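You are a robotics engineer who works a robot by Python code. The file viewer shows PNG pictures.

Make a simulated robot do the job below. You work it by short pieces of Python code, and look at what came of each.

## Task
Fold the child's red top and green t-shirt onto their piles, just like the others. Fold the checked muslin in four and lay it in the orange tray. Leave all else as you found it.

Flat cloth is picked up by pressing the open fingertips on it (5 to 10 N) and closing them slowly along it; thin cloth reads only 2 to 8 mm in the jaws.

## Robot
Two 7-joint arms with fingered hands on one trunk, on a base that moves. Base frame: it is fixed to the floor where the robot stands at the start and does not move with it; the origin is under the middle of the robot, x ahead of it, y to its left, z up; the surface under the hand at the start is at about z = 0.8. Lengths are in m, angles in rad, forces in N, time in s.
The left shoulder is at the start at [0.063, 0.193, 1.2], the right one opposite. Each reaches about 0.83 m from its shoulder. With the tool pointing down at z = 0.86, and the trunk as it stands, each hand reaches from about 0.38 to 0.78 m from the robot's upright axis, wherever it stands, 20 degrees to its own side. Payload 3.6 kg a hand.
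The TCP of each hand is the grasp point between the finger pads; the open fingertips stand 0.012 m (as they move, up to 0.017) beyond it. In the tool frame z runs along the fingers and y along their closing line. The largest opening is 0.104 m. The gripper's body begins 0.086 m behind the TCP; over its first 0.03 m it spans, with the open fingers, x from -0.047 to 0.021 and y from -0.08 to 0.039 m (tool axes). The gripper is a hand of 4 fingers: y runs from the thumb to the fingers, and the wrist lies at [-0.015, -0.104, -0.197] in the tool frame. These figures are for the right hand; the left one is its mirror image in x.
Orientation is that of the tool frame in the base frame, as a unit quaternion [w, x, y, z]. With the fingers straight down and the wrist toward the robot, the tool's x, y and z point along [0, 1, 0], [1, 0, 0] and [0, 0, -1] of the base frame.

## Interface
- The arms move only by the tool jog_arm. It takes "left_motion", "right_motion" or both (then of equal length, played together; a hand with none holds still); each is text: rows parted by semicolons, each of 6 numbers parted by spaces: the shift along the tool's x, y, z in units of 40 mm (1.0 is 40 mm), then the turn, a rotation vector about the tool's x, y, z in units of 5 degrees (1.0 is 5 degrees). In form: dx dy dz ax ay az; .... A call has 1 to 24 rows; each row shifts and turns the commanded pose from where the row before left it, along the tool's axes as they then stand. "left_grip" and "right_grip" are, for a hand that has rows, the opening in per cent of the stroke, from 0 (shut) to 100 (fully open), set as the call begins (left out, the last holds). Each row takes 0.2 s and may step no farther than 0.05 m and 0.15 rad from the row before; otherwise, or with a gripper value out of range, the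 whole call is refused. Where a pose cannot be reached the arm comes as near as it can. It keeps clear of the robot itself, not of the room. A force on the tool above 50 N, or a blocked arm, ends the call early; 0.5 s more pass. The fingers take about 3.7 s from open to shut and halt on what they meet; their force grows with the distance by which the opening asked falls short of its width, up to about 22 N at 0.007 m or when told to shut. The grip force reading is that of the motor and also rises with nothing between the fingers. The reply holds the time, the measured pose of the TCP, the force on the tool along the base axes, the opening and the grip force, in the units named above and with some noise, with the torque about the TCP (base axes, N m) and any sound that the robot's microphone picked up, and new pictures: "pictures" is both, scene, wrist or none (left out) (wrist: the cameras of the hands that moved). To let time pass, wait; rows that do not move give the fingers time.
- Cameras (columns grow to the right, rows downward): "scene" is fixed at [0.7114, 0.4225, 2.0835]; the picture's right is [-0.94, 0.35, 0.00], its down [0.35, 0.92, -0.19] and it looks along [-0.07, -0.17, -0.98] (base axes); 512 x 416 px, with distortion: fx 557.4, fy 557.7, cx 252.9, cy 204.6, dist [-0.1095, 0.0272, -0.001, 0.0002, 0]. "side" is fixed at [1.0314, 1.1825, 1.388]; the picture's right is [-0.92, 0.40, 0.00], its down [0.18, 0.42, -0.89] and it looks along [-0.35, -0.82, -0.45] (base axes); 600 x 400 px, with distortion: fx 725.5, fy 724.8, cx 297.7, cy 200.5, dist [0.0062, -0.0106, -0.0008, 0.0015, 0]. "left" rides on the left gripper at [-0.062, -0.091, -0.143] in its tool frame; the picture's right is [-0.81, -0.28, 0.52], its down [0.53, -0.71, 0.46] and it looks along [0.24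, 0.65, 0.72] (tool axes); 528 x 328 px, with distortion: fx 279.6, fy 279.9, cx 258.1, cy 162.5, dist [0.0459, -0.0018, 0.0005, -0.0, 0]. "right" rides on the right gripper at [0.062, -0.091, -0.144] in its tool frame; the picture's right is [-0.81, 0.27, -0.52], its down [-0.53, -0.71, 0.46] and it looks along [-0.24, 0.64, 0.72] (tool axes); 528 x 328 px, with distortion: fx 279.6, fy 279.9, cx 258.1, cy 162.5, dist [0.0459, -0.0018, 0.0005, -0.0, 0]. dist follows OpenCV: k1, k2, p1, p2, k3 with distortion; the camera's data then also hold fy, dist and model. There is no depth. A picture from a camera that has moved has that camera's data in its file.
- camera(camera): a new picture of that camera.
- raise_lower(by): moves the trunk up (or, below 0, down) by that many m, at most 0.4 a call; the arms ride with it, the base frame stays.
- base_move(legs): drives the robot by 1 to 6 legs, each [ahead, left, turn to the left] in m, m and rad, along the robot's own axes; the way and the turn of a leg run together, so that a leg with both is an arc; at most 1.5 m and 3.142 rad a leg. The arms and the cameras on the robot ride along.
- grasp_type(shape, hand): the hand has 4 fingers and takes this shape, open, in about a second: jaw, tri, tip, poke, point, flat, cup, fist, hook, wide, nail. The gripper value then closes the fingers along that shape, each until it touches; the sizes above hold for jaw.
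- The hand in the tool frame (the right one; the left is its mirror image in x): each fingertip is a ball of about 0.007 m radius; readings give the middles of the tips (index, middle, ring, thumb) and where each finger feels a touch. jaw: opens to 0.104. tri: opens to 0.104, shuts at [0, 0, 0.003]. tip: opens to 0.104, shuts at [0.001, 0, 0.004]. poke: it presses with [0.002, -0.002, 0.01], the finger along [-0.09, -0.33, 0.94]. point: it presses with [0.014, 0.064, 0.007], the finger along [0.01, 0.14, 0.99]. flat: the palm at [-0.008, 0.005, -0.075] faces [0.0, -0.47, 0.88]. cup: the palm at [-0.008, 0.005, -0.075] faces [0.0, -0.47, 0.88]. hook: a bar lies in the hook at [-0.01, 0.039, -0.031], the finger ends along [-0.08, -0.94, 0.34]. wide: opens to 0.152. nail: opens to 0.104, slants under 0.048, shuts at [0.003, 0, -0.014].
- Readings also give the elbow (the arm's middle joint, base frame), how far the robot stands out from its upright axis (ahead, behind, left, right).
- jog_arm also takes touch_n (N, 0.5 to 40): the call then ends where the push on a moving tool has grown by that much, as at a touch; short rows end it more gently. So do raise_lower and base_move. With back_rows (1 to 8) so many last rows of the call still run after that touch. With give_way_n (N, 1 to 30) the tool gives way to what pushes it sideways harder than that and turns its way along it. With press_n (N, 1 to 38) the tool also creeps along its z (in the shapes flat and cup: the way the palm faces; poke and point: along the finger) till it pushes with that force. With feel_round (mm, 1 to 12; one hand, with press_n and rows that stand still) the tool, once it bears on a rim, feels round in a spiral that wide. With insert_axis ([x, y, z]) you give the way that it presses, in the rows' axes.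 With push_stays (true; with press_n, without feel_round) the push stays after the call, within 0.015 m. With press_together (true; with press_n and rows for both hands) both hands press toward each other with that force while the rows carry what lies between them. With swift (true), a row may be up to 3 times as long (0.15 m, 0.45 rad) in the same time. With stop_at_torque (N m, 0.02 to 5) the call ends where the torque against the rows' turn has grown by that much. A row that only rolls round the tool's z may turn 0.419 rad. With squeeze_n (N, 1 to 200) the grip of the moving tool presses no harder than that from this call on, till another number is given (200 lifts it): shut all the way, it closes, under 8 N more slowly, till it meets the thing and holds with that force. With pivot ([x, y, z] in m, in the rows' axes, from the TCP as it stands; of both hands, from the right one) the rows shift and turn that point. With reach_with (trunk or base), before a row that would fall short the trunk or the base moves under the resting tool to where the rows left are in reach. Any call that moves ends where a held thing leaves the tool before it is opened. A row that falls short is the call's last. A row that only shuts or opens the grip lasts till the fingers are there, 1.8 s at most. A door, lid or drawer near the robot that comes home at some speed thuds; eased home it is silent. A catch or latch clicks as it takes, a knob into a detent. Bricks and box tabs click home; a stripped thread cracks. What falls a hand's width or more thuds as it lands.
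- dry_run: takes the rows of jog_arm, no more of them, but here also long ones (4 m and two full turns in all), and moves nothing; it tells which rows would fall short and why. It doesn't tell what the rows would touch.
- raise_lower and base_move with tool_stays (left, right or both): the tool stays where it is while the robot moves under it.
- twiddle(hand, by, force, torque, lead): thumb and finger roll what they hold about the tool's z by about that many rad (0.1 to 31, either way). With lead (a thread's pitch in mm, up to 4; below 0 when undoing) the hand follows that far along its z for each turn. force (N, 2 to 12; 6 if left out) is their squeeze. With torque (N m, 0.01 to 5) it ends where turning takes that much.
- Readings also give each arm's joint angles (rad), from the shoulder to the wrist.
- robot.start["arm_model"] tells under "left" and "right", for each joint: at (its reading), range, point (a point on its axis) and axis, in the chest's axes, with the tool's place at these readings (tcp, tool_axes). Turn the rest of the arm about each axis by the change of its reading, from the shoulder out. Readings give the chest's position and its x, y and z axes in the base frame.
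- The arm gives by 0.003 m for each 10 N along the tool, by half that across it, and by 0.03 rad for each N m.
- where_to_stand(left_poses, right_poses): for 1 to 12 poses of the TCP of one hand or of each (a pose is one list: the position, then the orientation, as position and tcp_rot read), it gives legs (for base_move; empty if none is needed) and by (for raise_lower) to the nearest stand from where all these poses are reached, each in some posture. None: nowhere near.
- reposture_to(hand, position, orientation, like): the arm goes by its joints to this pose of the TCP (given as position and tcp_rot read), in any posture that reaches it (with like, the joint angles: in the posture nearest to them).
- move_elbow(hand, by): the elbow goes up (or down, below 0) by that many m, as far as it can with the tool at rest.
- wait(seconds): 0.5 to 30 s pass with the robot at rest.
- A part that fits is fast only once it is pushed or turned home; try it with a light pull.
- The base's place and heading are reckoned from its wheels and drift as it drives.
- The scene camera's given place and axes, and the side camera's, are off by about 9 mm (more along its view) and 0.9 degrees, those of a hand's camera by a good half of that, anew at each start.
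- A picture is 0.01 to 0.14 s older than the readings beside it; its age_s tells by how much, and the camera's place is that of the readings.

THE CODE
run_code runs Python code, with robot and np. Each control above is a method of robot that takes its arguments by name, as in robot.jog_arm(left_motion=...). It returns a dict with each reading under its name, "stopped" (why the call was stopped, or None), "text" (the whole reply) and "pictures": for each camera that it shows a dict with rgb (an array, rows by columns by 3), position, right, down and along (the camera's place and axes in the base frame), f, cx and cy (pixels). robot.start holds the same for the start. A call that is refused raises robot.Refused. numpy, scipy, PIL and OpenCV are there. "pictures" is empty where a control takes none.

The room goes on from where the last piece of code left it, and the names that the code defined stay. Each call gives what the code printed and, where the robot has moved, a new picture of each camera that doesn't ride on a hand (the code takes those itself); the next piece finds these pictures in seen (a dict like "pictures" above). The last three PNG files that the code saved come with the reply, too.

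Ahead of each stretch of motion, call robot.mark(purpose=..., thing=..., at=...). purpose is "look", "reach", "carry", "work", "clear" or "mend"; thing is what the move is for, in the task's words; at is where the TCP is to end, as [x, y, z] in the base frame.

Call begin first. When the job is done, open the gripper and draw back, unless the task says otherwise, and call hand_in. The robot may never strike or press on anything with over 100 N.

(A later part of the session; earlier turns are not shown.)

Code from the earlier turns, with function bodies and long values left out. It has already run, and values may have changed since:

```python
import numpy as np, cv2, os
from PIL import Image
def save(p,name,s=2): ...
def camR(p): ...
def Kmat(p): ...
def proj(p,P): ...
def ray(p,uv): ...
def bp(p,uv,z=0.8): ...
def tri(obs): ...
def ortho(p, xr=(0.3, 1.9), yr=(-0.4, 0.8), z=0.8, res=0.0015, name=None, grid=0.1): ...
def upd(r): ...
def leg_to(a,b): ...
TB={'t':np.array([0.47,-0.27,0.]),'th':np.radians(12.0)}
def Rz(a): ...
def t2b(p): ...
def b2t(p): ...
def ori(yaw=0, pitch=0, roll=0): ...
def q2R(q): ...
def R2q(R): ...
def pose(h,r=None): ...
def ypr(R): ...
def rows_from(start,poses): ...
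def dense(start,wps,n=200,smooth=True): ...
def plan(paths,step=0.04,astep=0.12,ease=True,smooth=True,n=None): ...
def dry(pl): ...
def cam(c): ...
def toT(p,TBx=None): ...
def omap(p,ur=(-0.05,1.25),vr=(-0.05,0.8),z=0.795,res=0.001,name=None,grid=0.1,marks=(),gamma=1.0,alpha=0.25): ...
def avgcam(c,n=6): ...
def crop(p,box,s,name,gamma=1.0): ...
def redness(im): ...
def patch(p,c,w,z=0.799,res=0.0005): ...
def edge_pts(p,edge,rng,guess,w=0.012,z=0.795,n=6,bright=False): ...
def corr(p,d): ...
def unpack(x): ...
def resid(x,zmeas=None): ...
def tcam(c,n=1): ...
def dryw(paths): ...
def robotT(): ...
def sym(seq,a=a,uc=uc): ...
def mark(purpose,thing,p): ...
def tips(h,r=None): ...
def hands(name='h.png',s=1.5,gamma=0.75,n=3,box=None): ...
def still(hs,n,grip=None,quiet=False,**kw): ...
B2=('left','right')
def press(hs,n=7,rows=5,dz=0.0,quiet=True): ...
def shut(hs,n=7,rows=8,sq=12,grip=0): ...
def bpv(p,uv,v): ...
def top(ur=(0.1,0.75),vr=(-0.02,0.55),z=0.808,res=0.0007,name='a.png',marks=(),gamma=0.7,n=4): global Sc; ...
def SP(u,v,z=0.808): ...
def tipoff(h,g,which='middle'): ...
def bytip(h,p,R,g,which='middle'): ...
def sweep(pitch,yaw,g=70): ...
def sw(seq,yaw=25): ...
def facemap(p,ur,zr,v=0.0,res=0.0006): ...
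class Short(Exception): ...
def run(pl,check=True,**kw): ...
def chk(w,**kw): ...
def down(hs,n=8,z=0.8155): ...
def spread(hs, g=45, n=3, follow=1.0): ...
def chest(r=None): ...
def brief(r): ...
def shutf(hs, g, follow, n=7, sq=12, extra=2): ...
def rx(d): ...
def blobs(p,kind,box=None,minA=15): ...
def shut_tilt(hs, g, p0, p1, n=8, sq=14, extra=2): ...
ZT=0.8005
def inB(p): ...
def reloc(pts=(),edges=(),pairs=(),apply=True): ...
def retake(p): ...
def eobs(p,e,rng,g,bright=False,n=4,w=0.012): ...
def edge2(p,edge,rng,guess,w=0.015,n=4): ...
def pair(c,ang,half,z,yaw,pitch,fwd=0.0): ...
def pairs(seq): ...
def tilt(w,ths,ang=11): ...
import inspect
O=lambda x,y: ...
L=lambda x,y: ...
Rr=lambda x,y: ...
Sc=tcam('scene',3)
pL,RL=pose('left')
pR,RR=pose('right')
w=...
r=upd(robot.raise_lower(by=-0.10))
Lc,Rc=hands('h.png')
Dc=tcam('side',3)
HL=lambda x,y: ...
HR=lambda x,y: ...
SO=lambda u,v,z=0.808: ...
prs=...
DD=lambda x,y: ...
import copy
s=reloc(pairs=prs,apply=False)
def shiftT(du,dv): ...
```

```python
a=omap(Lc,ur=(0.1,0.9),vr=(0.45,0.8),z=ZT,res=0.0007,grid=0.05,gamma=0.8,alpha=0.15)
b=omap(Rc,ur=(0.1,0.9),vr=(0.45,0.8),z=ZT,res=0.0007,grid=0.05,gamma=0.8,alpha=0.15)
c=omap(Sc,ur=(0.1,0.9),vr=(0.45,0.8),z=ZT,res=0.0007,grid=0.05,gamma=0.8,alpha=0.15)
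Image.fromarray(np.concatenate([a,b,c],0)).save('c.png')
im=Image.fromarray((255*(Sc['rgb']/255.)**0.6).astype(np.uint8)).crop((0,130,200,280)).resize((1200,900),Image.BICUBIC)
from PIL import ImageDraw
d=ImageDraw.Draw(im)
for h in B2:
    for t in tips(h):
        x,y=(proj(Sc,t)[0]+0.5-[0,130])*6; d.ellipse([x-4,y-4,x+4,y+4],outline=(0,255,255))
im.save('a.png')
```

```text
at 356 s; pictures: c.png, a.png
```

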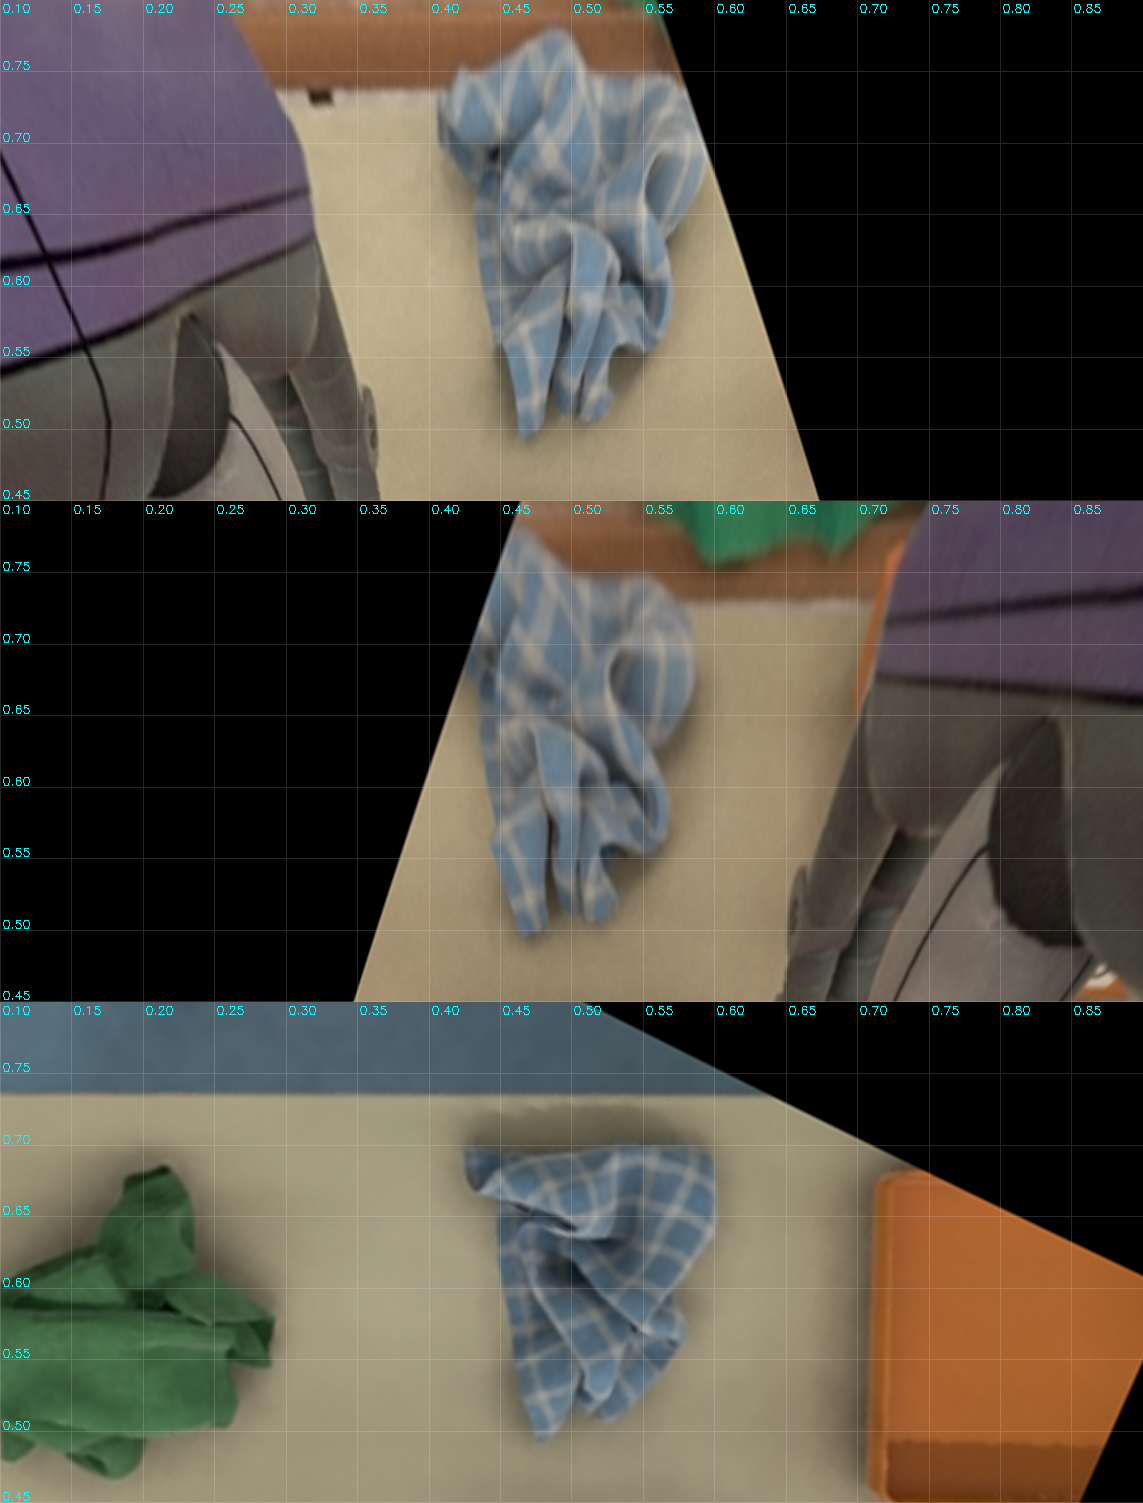

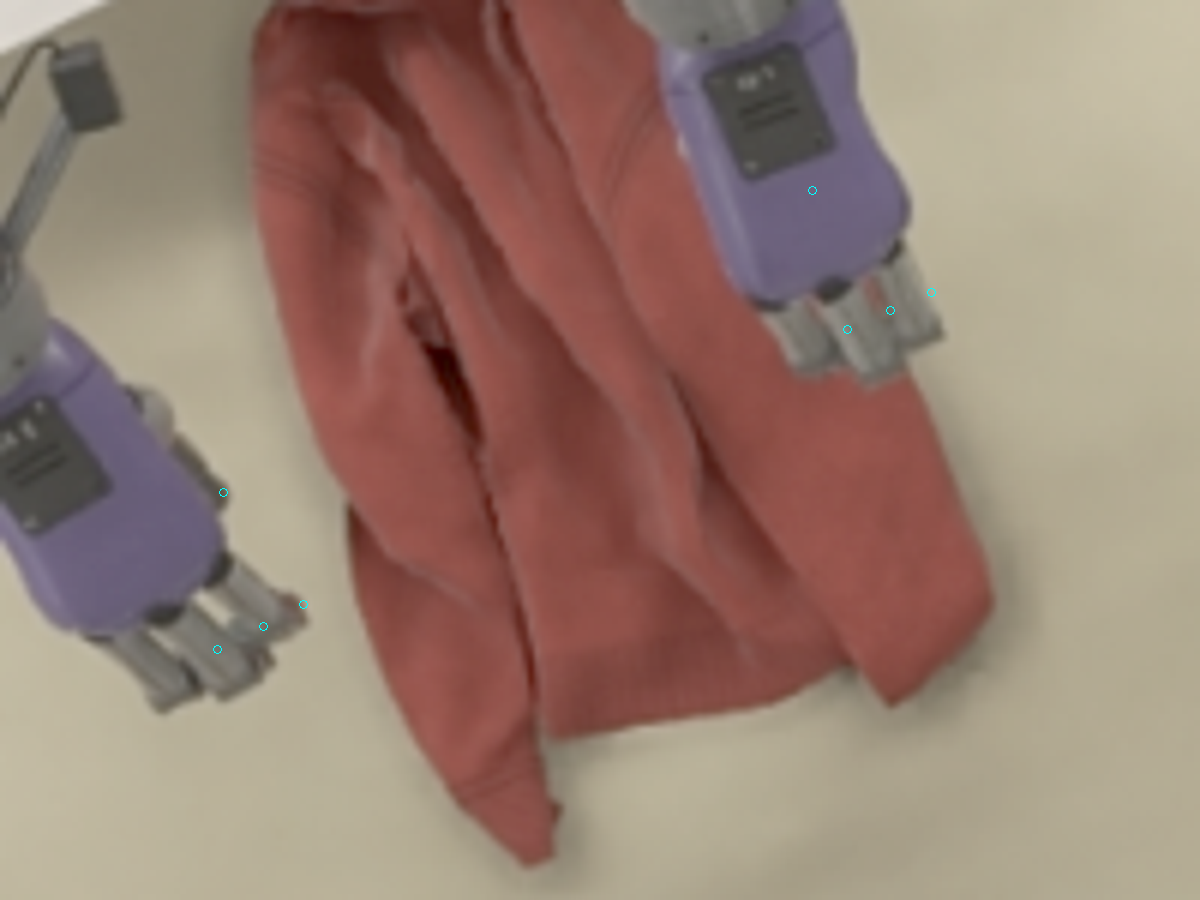

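```python
def shiftT(du,dv): TB['t']=TB['t']-Rz(TB['th']).apply([du,dv,0])
shiftT(0.0105,-0.001); print(robotT(),pose('left')[0])
w={'left':[((0.415,0.37,0.875),ori(0,3)),((0.424,0.398,0.85),ori(3,2)),((0.424,0.398,0.823),ori(3,2))],
   'right':[((0.61,0.365,0.875),ori(5,3)),((0.598,0.388,0.85),ori(3,2)),((0.598,0.388,0.823),ori(3,2))]}
print(chk(w))
mark('reach','red top',(0.424,0.398,0.814))
run(plan(w,step=0.028),grip={'left':36,'right':34})
Lc,Rc=hands('h.png'); Dc=tcam('side',3); crop(Dc,(0,150,260,330),4,'b.png',0.6)
```

```text
(array([ 0.4951, -0.3271]), np.float64(2.6994289110490968)) [0.3956 0.2684 0.9127]
every row is in reach
t=357.9 stopped=None
  left: p=[0.4234 0.3975 0.8207] ypr=[2.7 1.9 0.2] F=[0.  0.  0.1] open=0.0365 grip=0.0
  right: p=[0.5981 0.3884 0.8206] ypr=[ 3.2  1.7 -0.2] F=[-0.2  0.1  0.1] open=0.0354 grip=0.1 
  left joints allow a turn about the tool's z of: [0.698, -0.524] | right joints allow a turn about the tool's z of: [0.698, -0.873]
  elbows [0.308 0.016 1.005] [0.714 0.01  0.966] trunk [-0.382, 0.154]
at 358 s; pictures: scene, side, h.png, b.png
```

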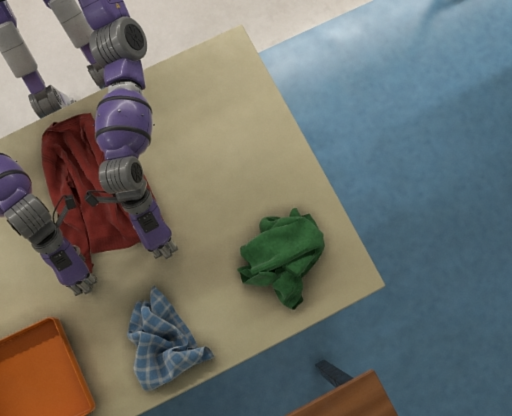

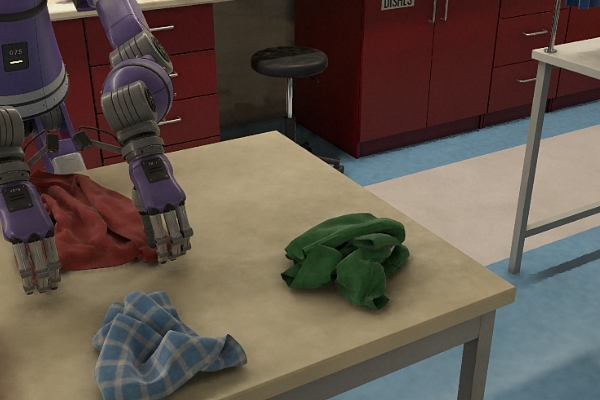

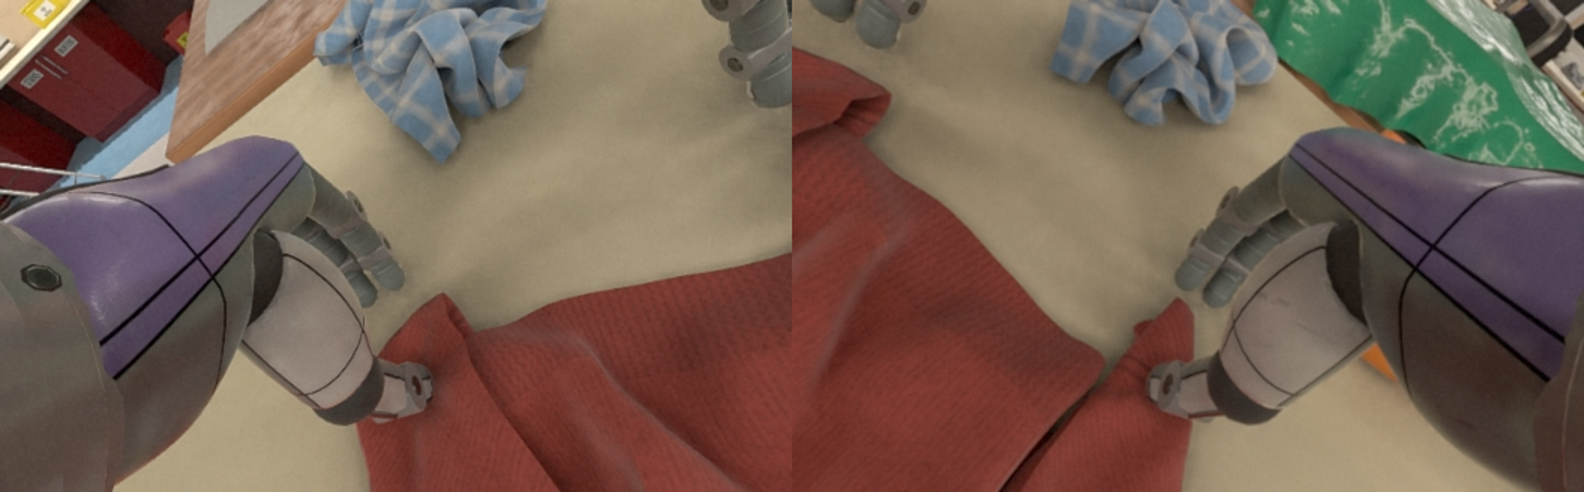

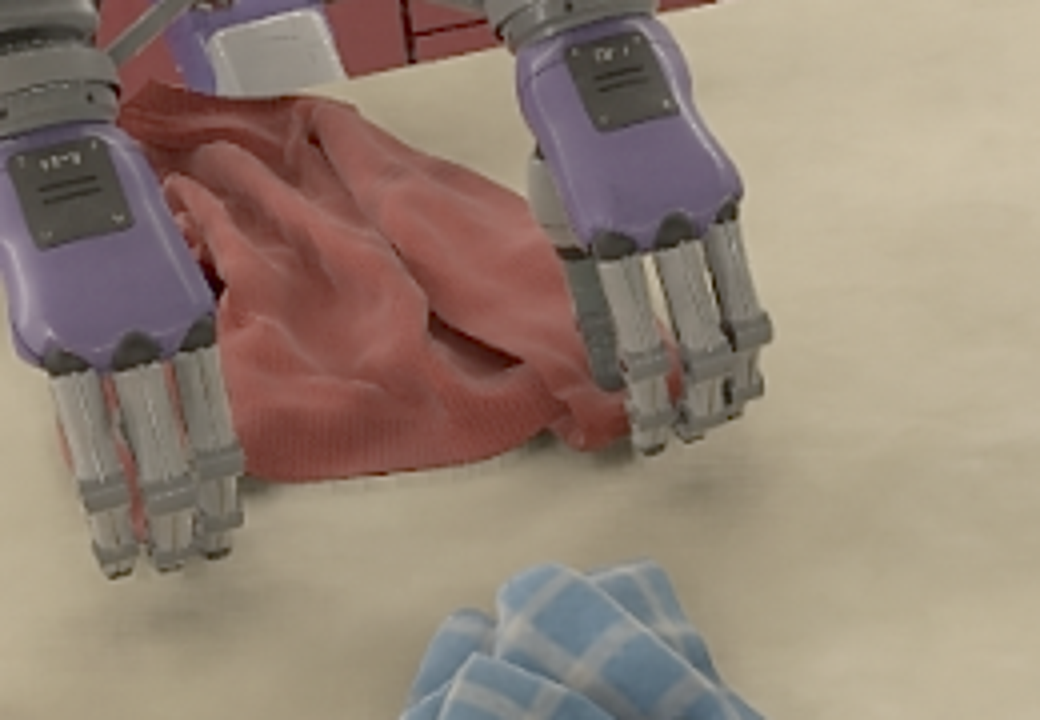

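```python
down(B2,6,0.8145)
r=shutf(B2,35,{'left':0.2,'right':-0.3},n=6,sq=12)
assert min(r['left_grip_force'],r['right_grip_force'])>8
uc=0.505
w={'left':[((0.405,0.40,0.85),ori(5,2)),((0.33,0.385,0.875),ori(15,3)),((0.245,0.335,0.865),ori(28,3)),((0.205,0.29,0.84),ori(36,3))],
   'right':[((0.615,0.385,0.85),ori(-3,2)),((0.69,0.37,0.875),ori(-14,3)),((0.775,0.325,0.865),ori(-28,3)),((0.815,0.28,0.84),ori(-36,3))]}
print(chk(w))
mark('work','red top',w['right'][-1][0])
run(plan(w,step=0.022))
top(ur=(0.1,0.8),vr=(-0.03,0.45),res=0.0007,name='c.png'); Dc=tcam('side',3); crop(Dc,(0,120,300,310),3.6,'b.png',0.6); Lc,Rc=hands('h.png')
```

```text
press left p [0.4233 0.3976 0.8145] F [ 0.1 -0.2  7. ] centre of load (tool) [ 0.001 -0.029 -0.   ] None
press right p [0.5981 0.3878 0.8152] F [0.1 0.2 6.6] centre of load (tool) [ 0.003 -0.039 -0.002] None
shut left p [0.4231 0.4008 0.814 ] open 0.0 grip 12.0 F [0.5, -1.3, 5.5] tips [[-0.0081, 0.0042, 0.0048], [0.0101, 0.0033, 0.0042], [0.0268, -0.0001, 0.0003], [0.0004, -0.0083, 0.0032]] None 
shut right p [0.5986 0.3831 0.8152] open 0.0 grip 11.8 F [-0.2, 1.0, 6.4] tips [[0.0077, 0.0017, 0.0042], [-0.0116, 0.0026, 0.0039], [-0.0277, -0.0003, -0.0002], [-0.0009, -0.0102, 0.0027]] None 
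every row is in reach
t=366.1 stopped=None
  left: p=[0.2059 0.2888 0.8377] ypr=[36.5  2.8  0.4] F=[ 0.2  0.4 -0.2] open=0.0 grip=11.8
  right: p=[0.815  0.279  0.8355] ypr=[-36.2   2.7  -0. ] F=[-0.2  0.3  0. ] open=0.0 grip=12.7 
  left joints allow a turn about the tool's z of: [2.094, -1.396] | right joints allow a turn about the tool's z of: [1.745, -2.269]
  elbows [ 0.171 -0.07   0.938] [ 0.821 -0.082  0.918] trunk [-0.382, 0.154]
at 366 s; pictures: scene, side, c.png, b.png, h.png
```

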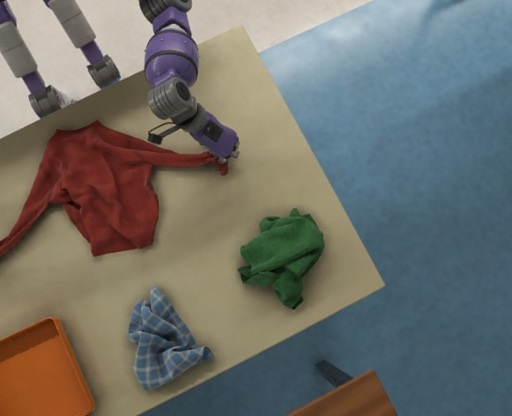

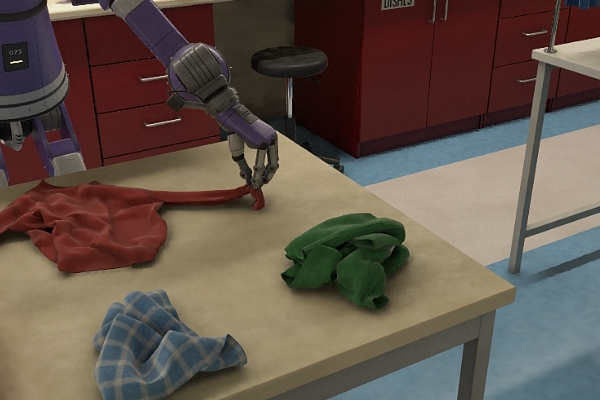

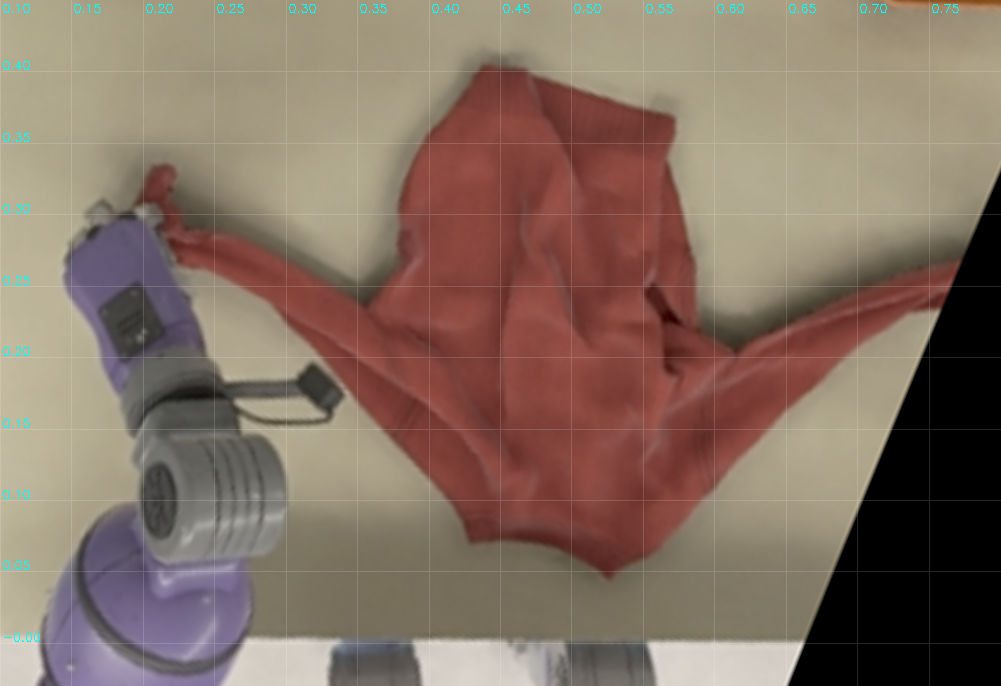

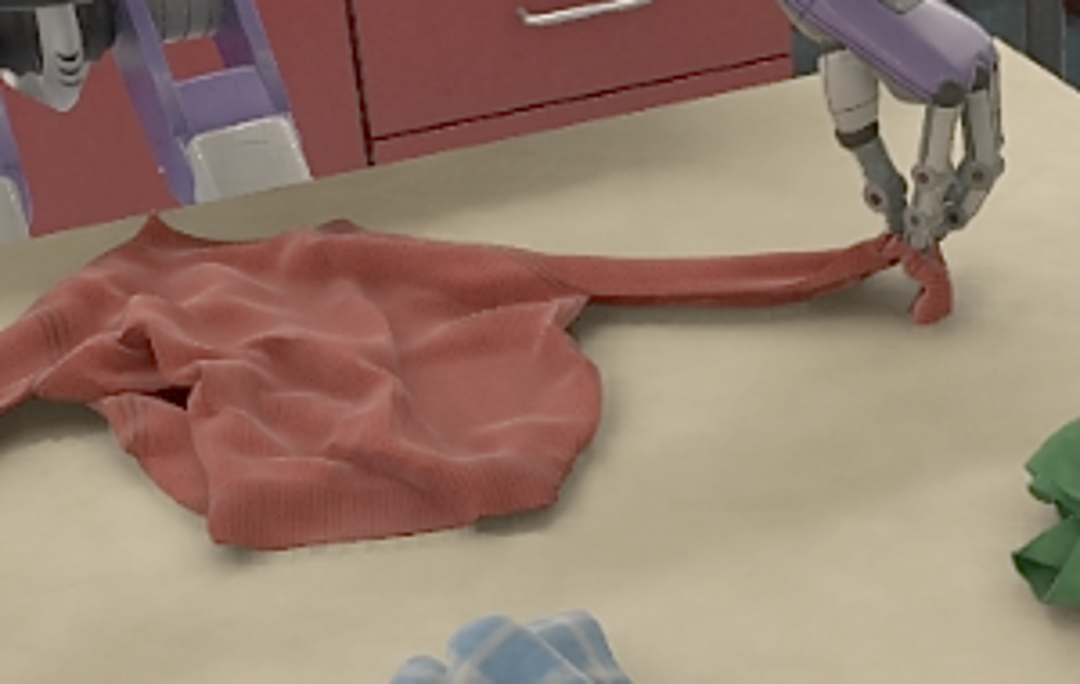

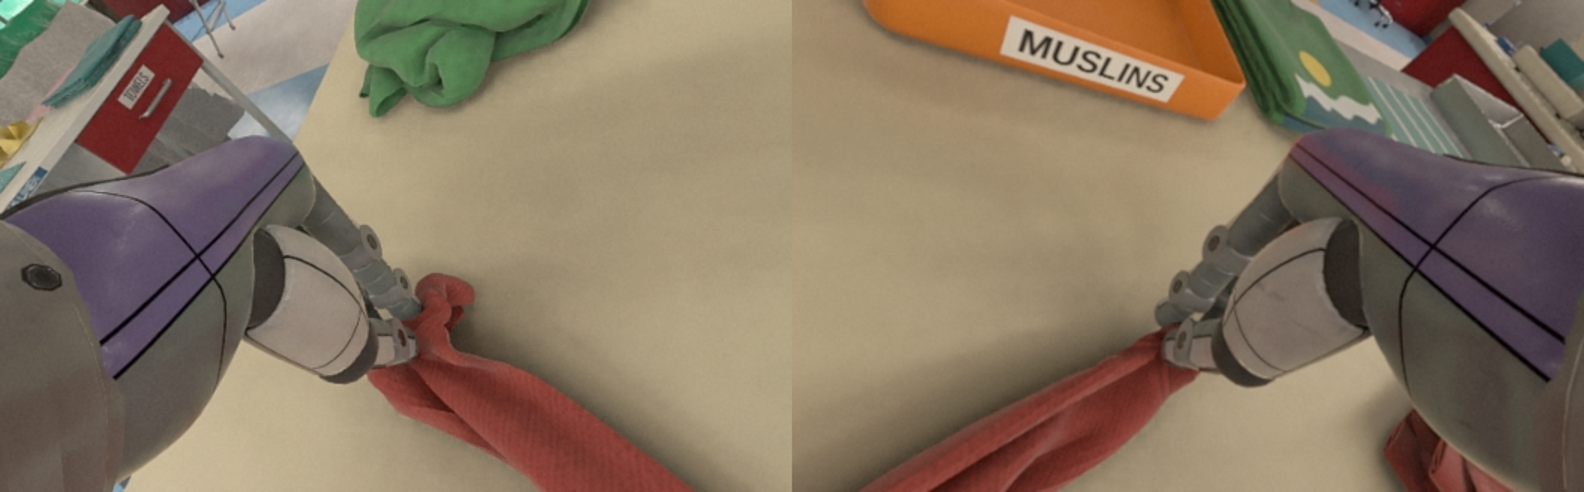

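```python
w={'left':[((0.172,0.258,0.832),ori(42,3))],'right':[((0.845,0.245,0.832),ori(-42,3))]}
mark('work','red top',w['right'][-1][0])
run(plan(w,step=0.01))
top(ur=(0.1,0.8),vr=(-0.03,0.45),res=0.0007,name='c.png'); Dc=tcam('side',3); crop(Dc,(0,140,220,290),5,'b.png',0.6)
```

```text
t=367.7 stopped=None
  left: p=[0.1722 0.2584 0.832 ] ypr=[41.8  3.  -0.1] F=[ 0.4  0.1 -0.1] open=0.0 grip=11.9
  right: p=[0.8447 0.2455 0.8324] ypr=[-42.1   3.   -0. ] F=[0.  0.2 0. ] open=0.0 grip=11.8 
  left joints allow a turn about the tool's z of: [2.443, -1.745] | right joints allow a turn about the tool's z of: [2.094, -2.793]
  elbows [ 0.151 -0.096  0.928] [ 0.836 -0.109  0.91 ] trunk [-0.382, 0.154]
at 368 s; pictures: scene, side, c.png, b.png
```

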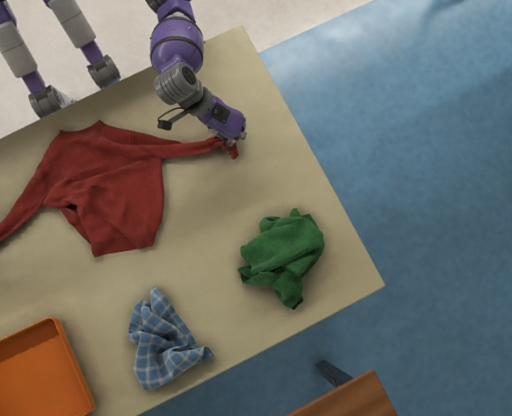

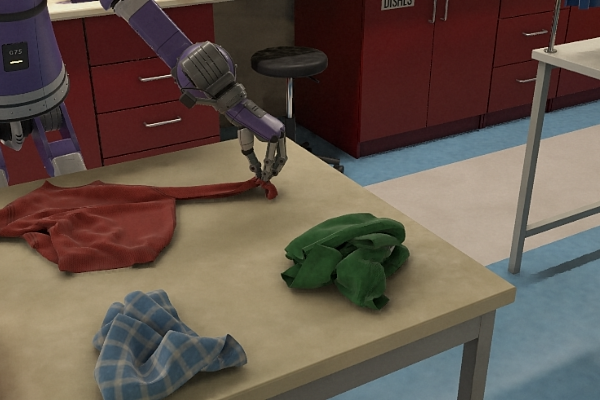

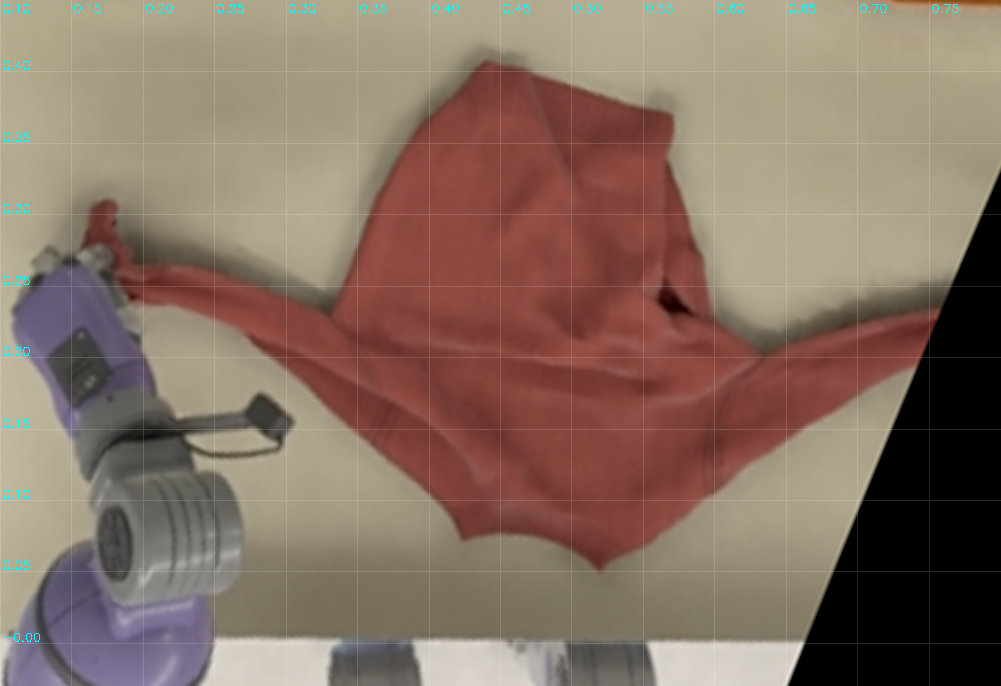

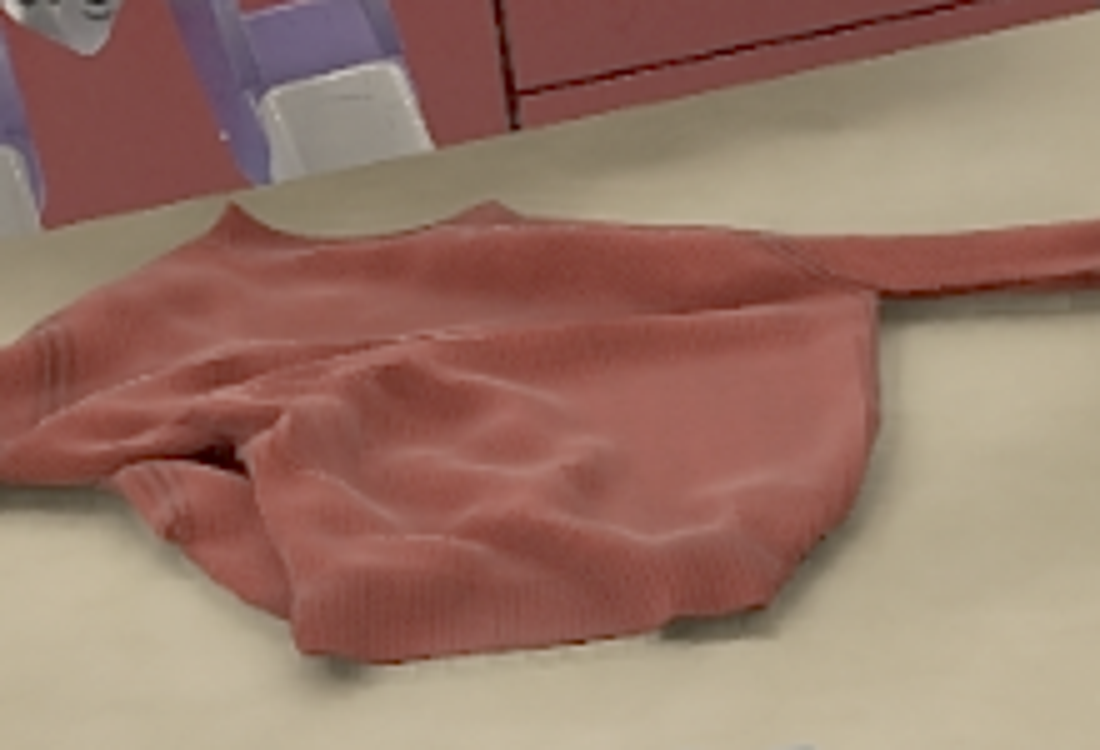

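```python
pL,RL=pose('left'); pR,RR=pose('right')
mark('clear','red top',(0.69,0.31,0.90))
run(plan({'left':[(pL+[0.004,0,-0.006],RL)],'right':[(pR+[-0.004,0,-0.006],RR)]},n=5,ease=False),grip={'left':28,'right':28},quiet=True)
w={'left':[(pL+[0.004,0,0.04],RL),((0.24,0.31,0.905),ori(-5,5)),((0.325,0.365,0.885),ori(-58,8))],'right':[(pR+[-0.004,0,0.04],RR),((0.77,0.29,0.905),ori(8,5)),((0.68,0.325,0.885),ori(62,8))]}
print(chk(w))
run(plan(w,step=0.035))
top(ur=(0.1,0.8),vr=(-0.03,0.45),res=0.0007,name='c.png'); Dc=tcam('side',3); crop(Dc,(0,140,220,290),5,'b.png',0.6); Lc,Rc=hands('h.png',gamma=0.6)
```

```text
every row is in reach
t=373.6 stopped=None
  left: p=[0.3248 0.3658 0.8844] ypr=[-57.6   7.9  -0.1] F=[-0.2  0.   0. ] open=0.0302 grip=0.1
  right: p=[0.6799 0.3244 0.8848] ypr=[62.2  8.2 -0. ] F=[-0.   0.4  0. ] open=0.0289 grip=0.0 
  left joints allow a turn about the tool's z of: [0.175, -2.443] | right joints allow a turn about the tool's z of: [3.142, -0.524]
  elbows [0.214 0.02  1.043] [ 0.81  -0.004  0.991] trunk [-0.382, 0.154]
at 374 s; pictures: scene, side, c.png, b.png, h.png
```

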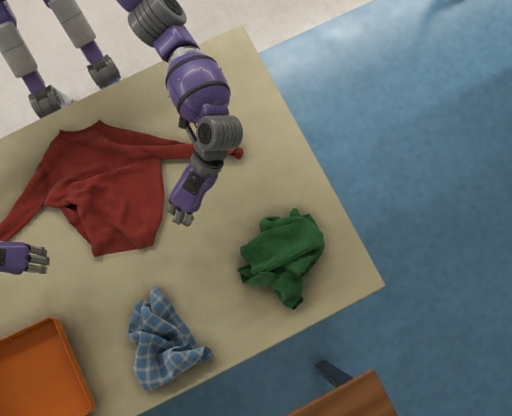

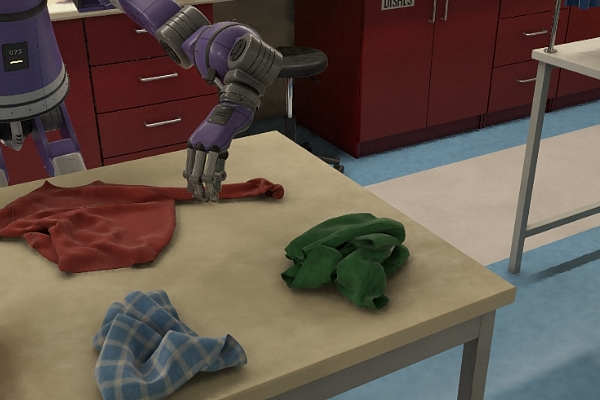

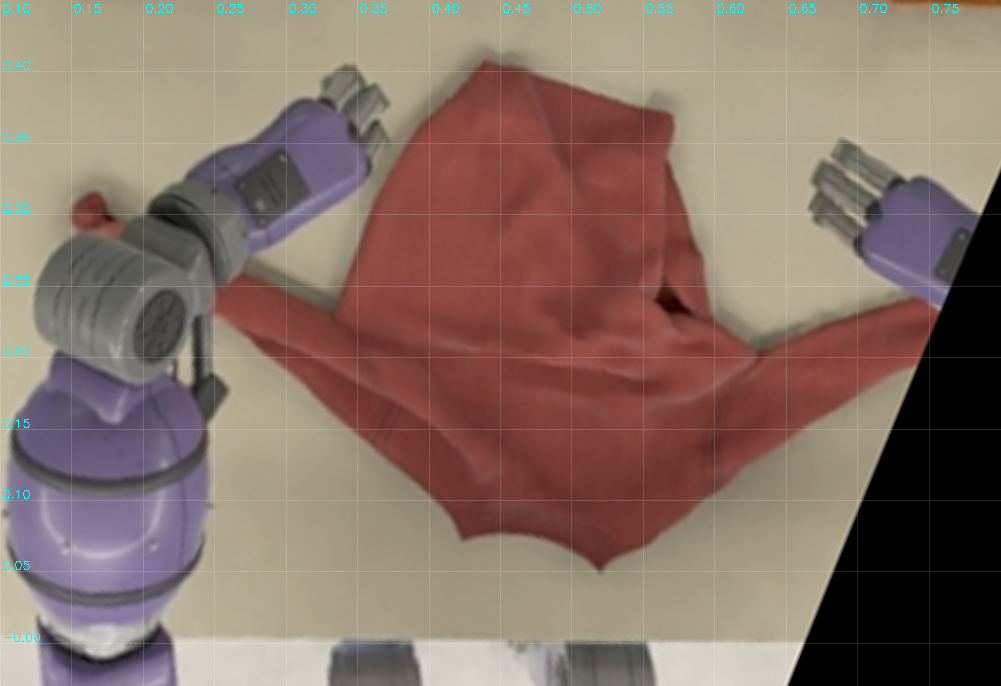

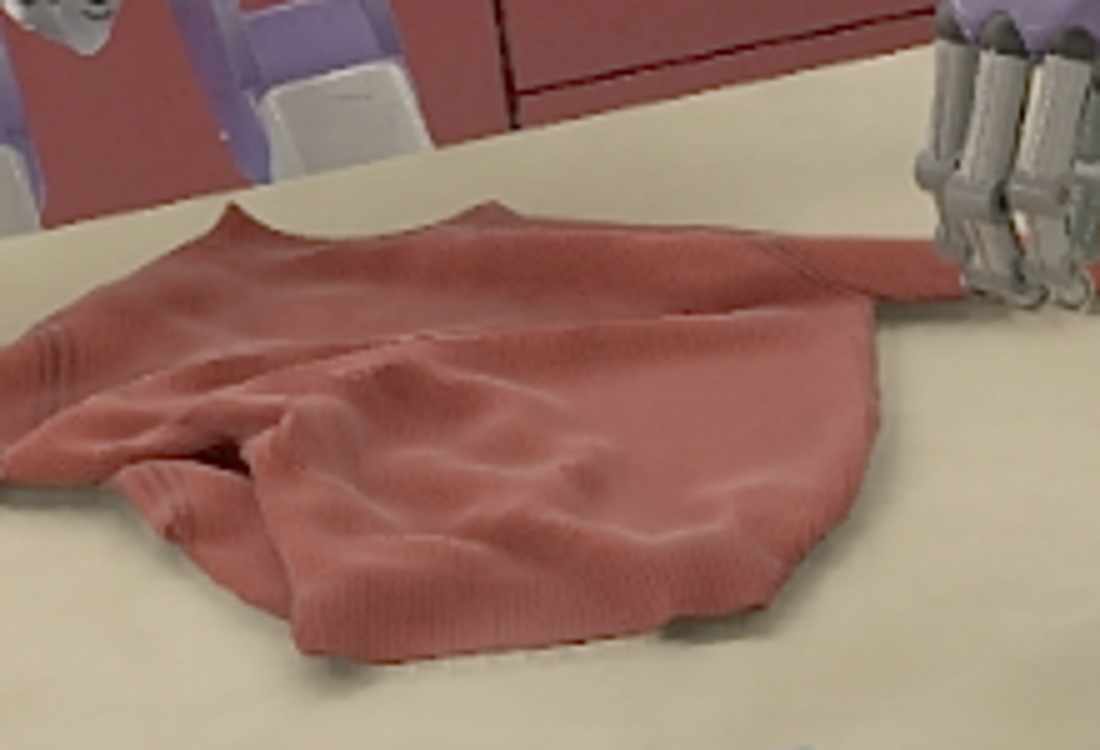

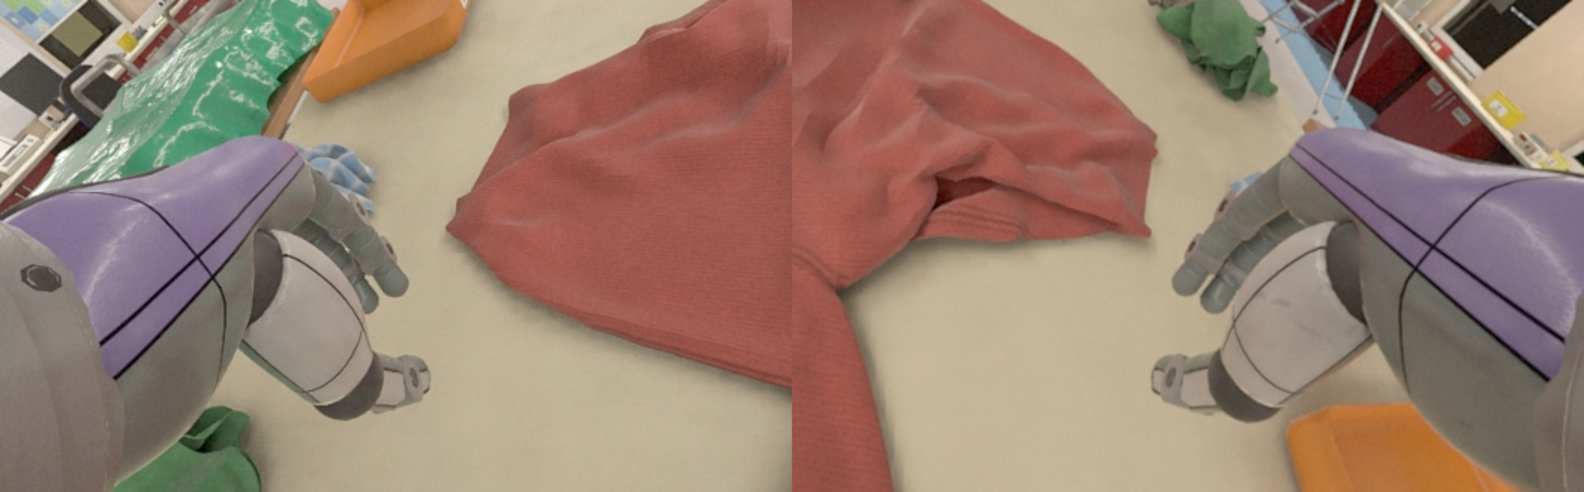

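```python
def enh(p,box,s,name,ch=0):
    a=p['rgb'][box[1]:box[3],box[0]:box[2]].astype(np.float32); a=cv2.resize(a,None,fx=s,fy=s,interpolation=cv2.INTER_CUBIC)
    lab=cv2.cvtColor(np.clip(a,0,255).astype(np.uint8),cv2.COLOR_RGB2LAB); l=lab[...,0].astype(np.float32)
    l=np.clip(128+(l-cv2.GaussianBlur(l,(0,0),25))*2.6+(l.mean()-128)*0.2,0,255); lab[...,0]=l.astype(np.uint8)
    Image.fromarray(cv2.cvtColor(lab,cv2.COLOR_LAB2RGB)).save(name)
Lc=tcam('left',8); Rc=tcam('right',8); Dc=tcam('side',8)
enh(Rc,(0,0,270,220),4.5,'a.png'); enh(Lc,(280,0,528,270),4,'b.png'); enh(Dc,(0,165,200,285),6,'c.png')
```

```text
at 374 s; pictures: a.png, b.png, c.png
```

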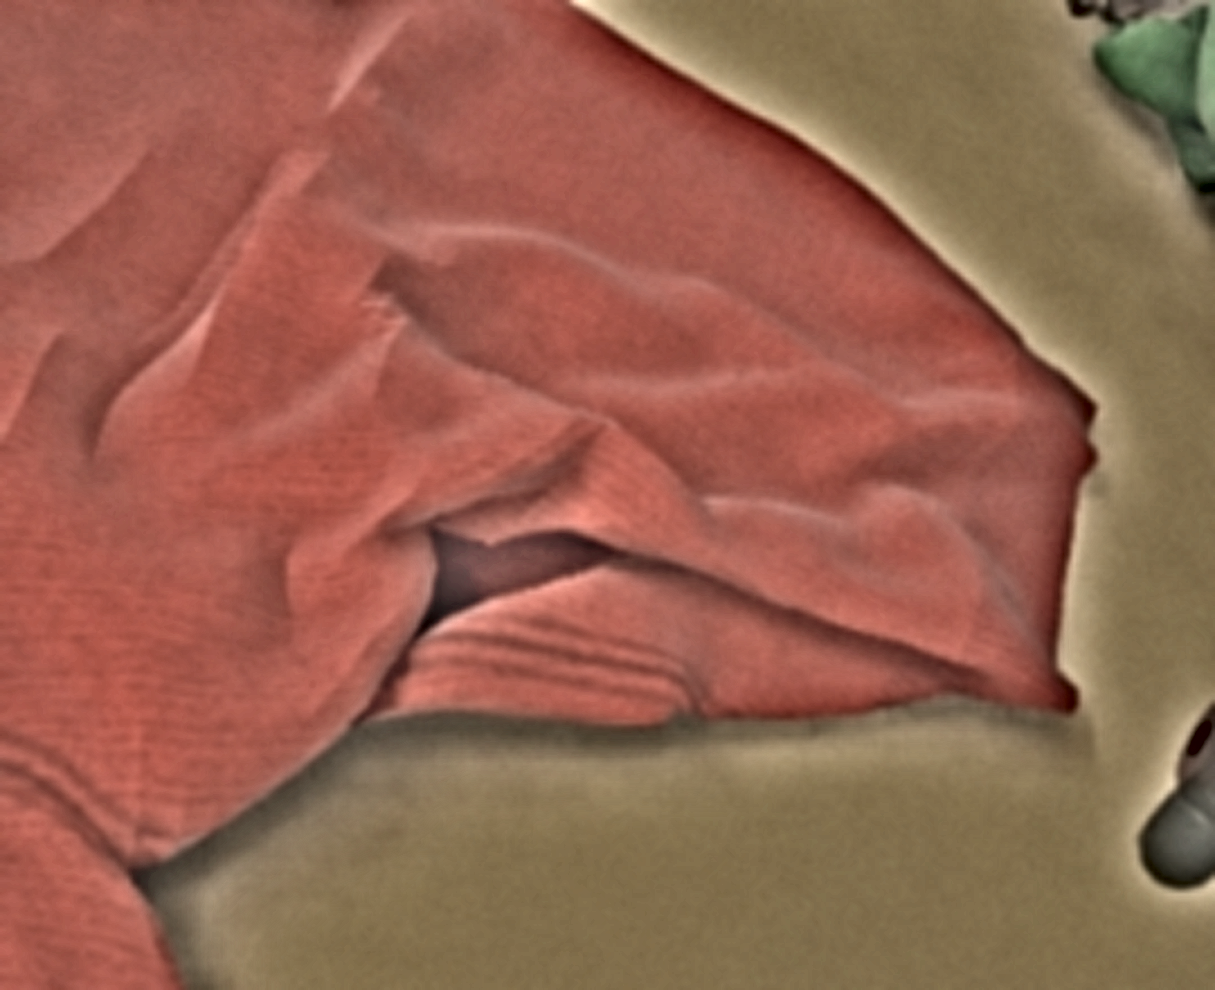

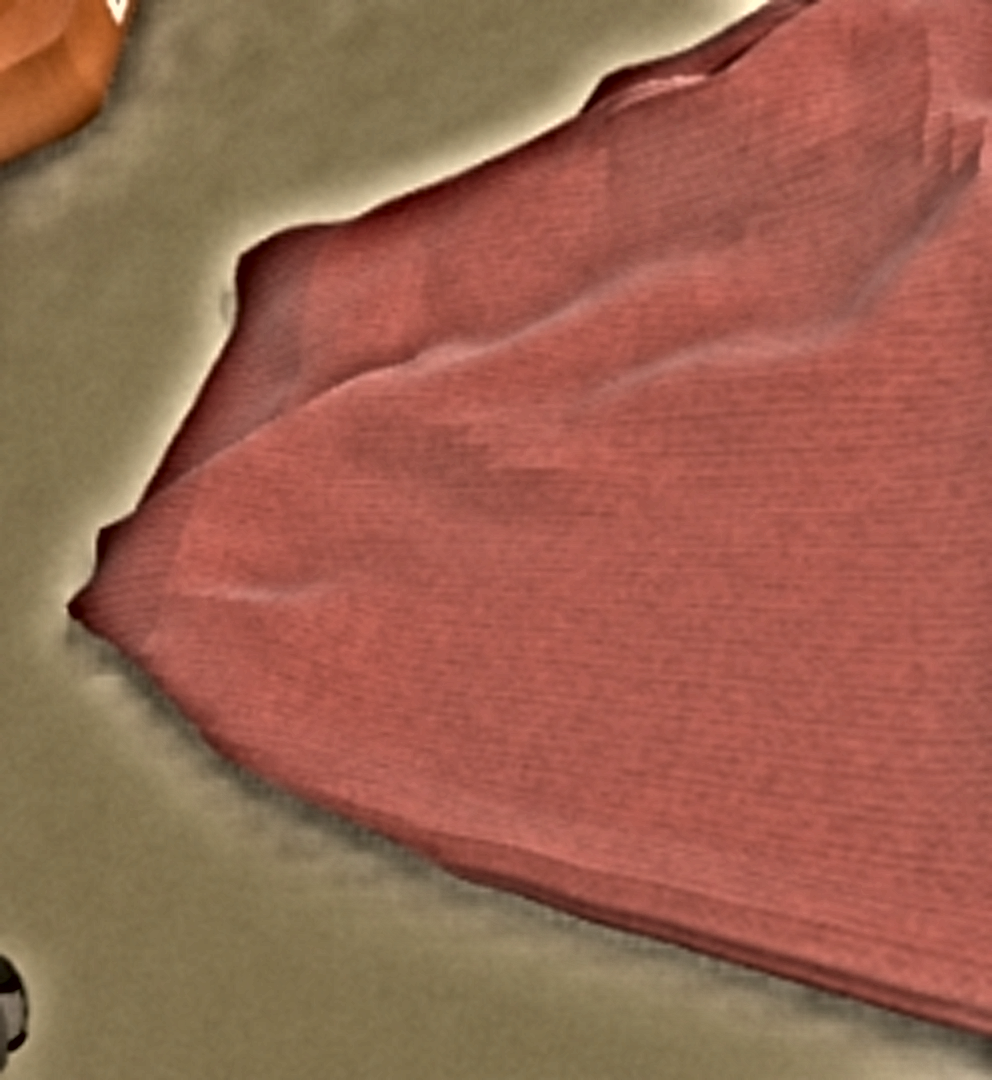

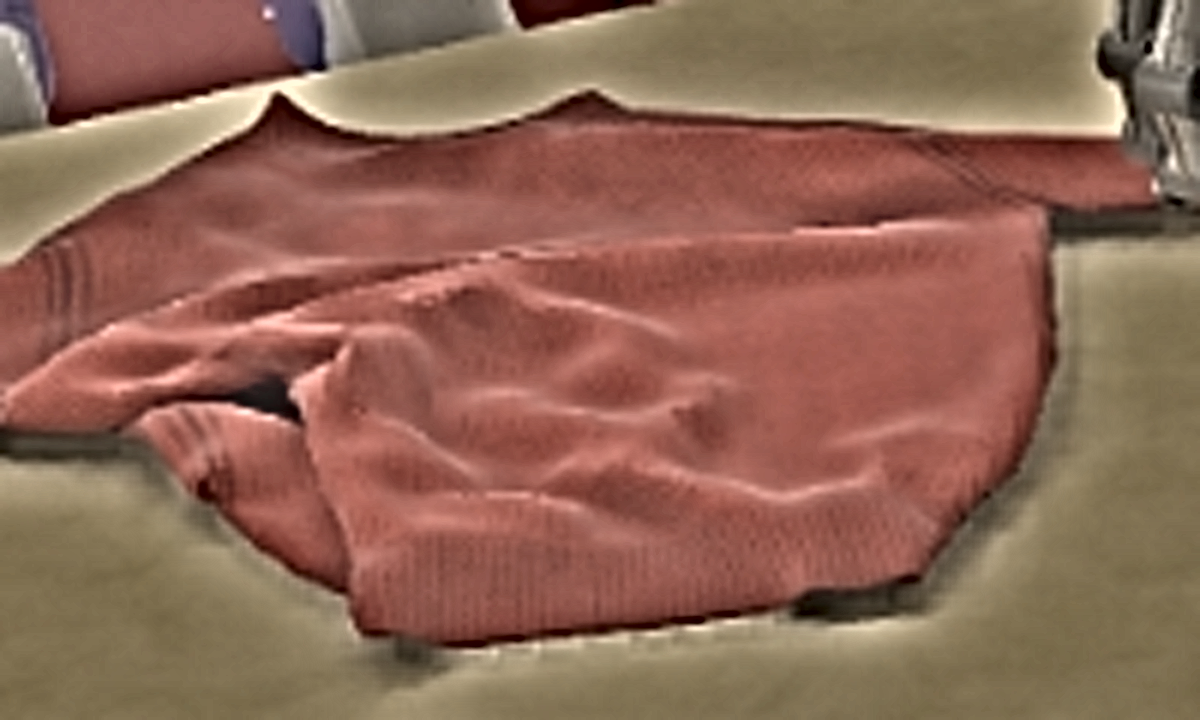

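```python
L=lambda x,y:(Lc,np.array([280+x/4,y/4])); Rr=lambda x,y:(Rc,np.array([x/4.5,y/4.5]))
print('left edge',[np.round(bp(*L(*q),0.804)[:2],3).tolist() for q in [(75,608),(210,745),(450,872),(700,950),(990,1035)]])
print('right low layer',[np.round(bp(*Rr(*q),0.805)[:2],3).tolist() for q in [(370,718),(520,715),(680,722),(850,712),(960,697),(1075,710)]])
print('right top fold',[np.round(bp(*Rr(*q),0.815)[:2],3).tolist() for q in [(490,543),(620,555),(800,620),(960,680)]])
tl=((0.367,0.315,0.821),ori(-88,2)); tr_=((0.594,0.277,0.821),ori(88,0))
w={'left':[((0.36,0.32,0.855),ori(-84,3)),tl],'right':[((0.605,0.28,0.855),ori(84,2)),tr_]}
up={'left':[((0.36,0.31,0.87),rx(8)*ori(-88)),((0.362,0.30,0.93),rx(20)*ori(-85))],'right':[((0.605,0.285,0.87),rx(8)*ori(88)),((0.615,0.29,0.93),rx(20)*ori(85))]}
print(chk({h:w[h]+up[h] for h in B2}))
```

```text
left edge [[0.441, 0.406], [0.393, 0.359], [0.362, 0.307], [0.35, 0.269], [0.34, 0.237]]
right low layer [[0.603, 0.228], [0.597, 0.25], [0.593, 0.278], [0.582, 0.314], [0.572, 0.342], [0.568, 0.375]]
right top fold [[0.567, 0.241], [0.562, 0.264], [0.568, 0.3], [0.575, 0.337]]
every row is in reach
at 374 s; pictures: scene, side
```

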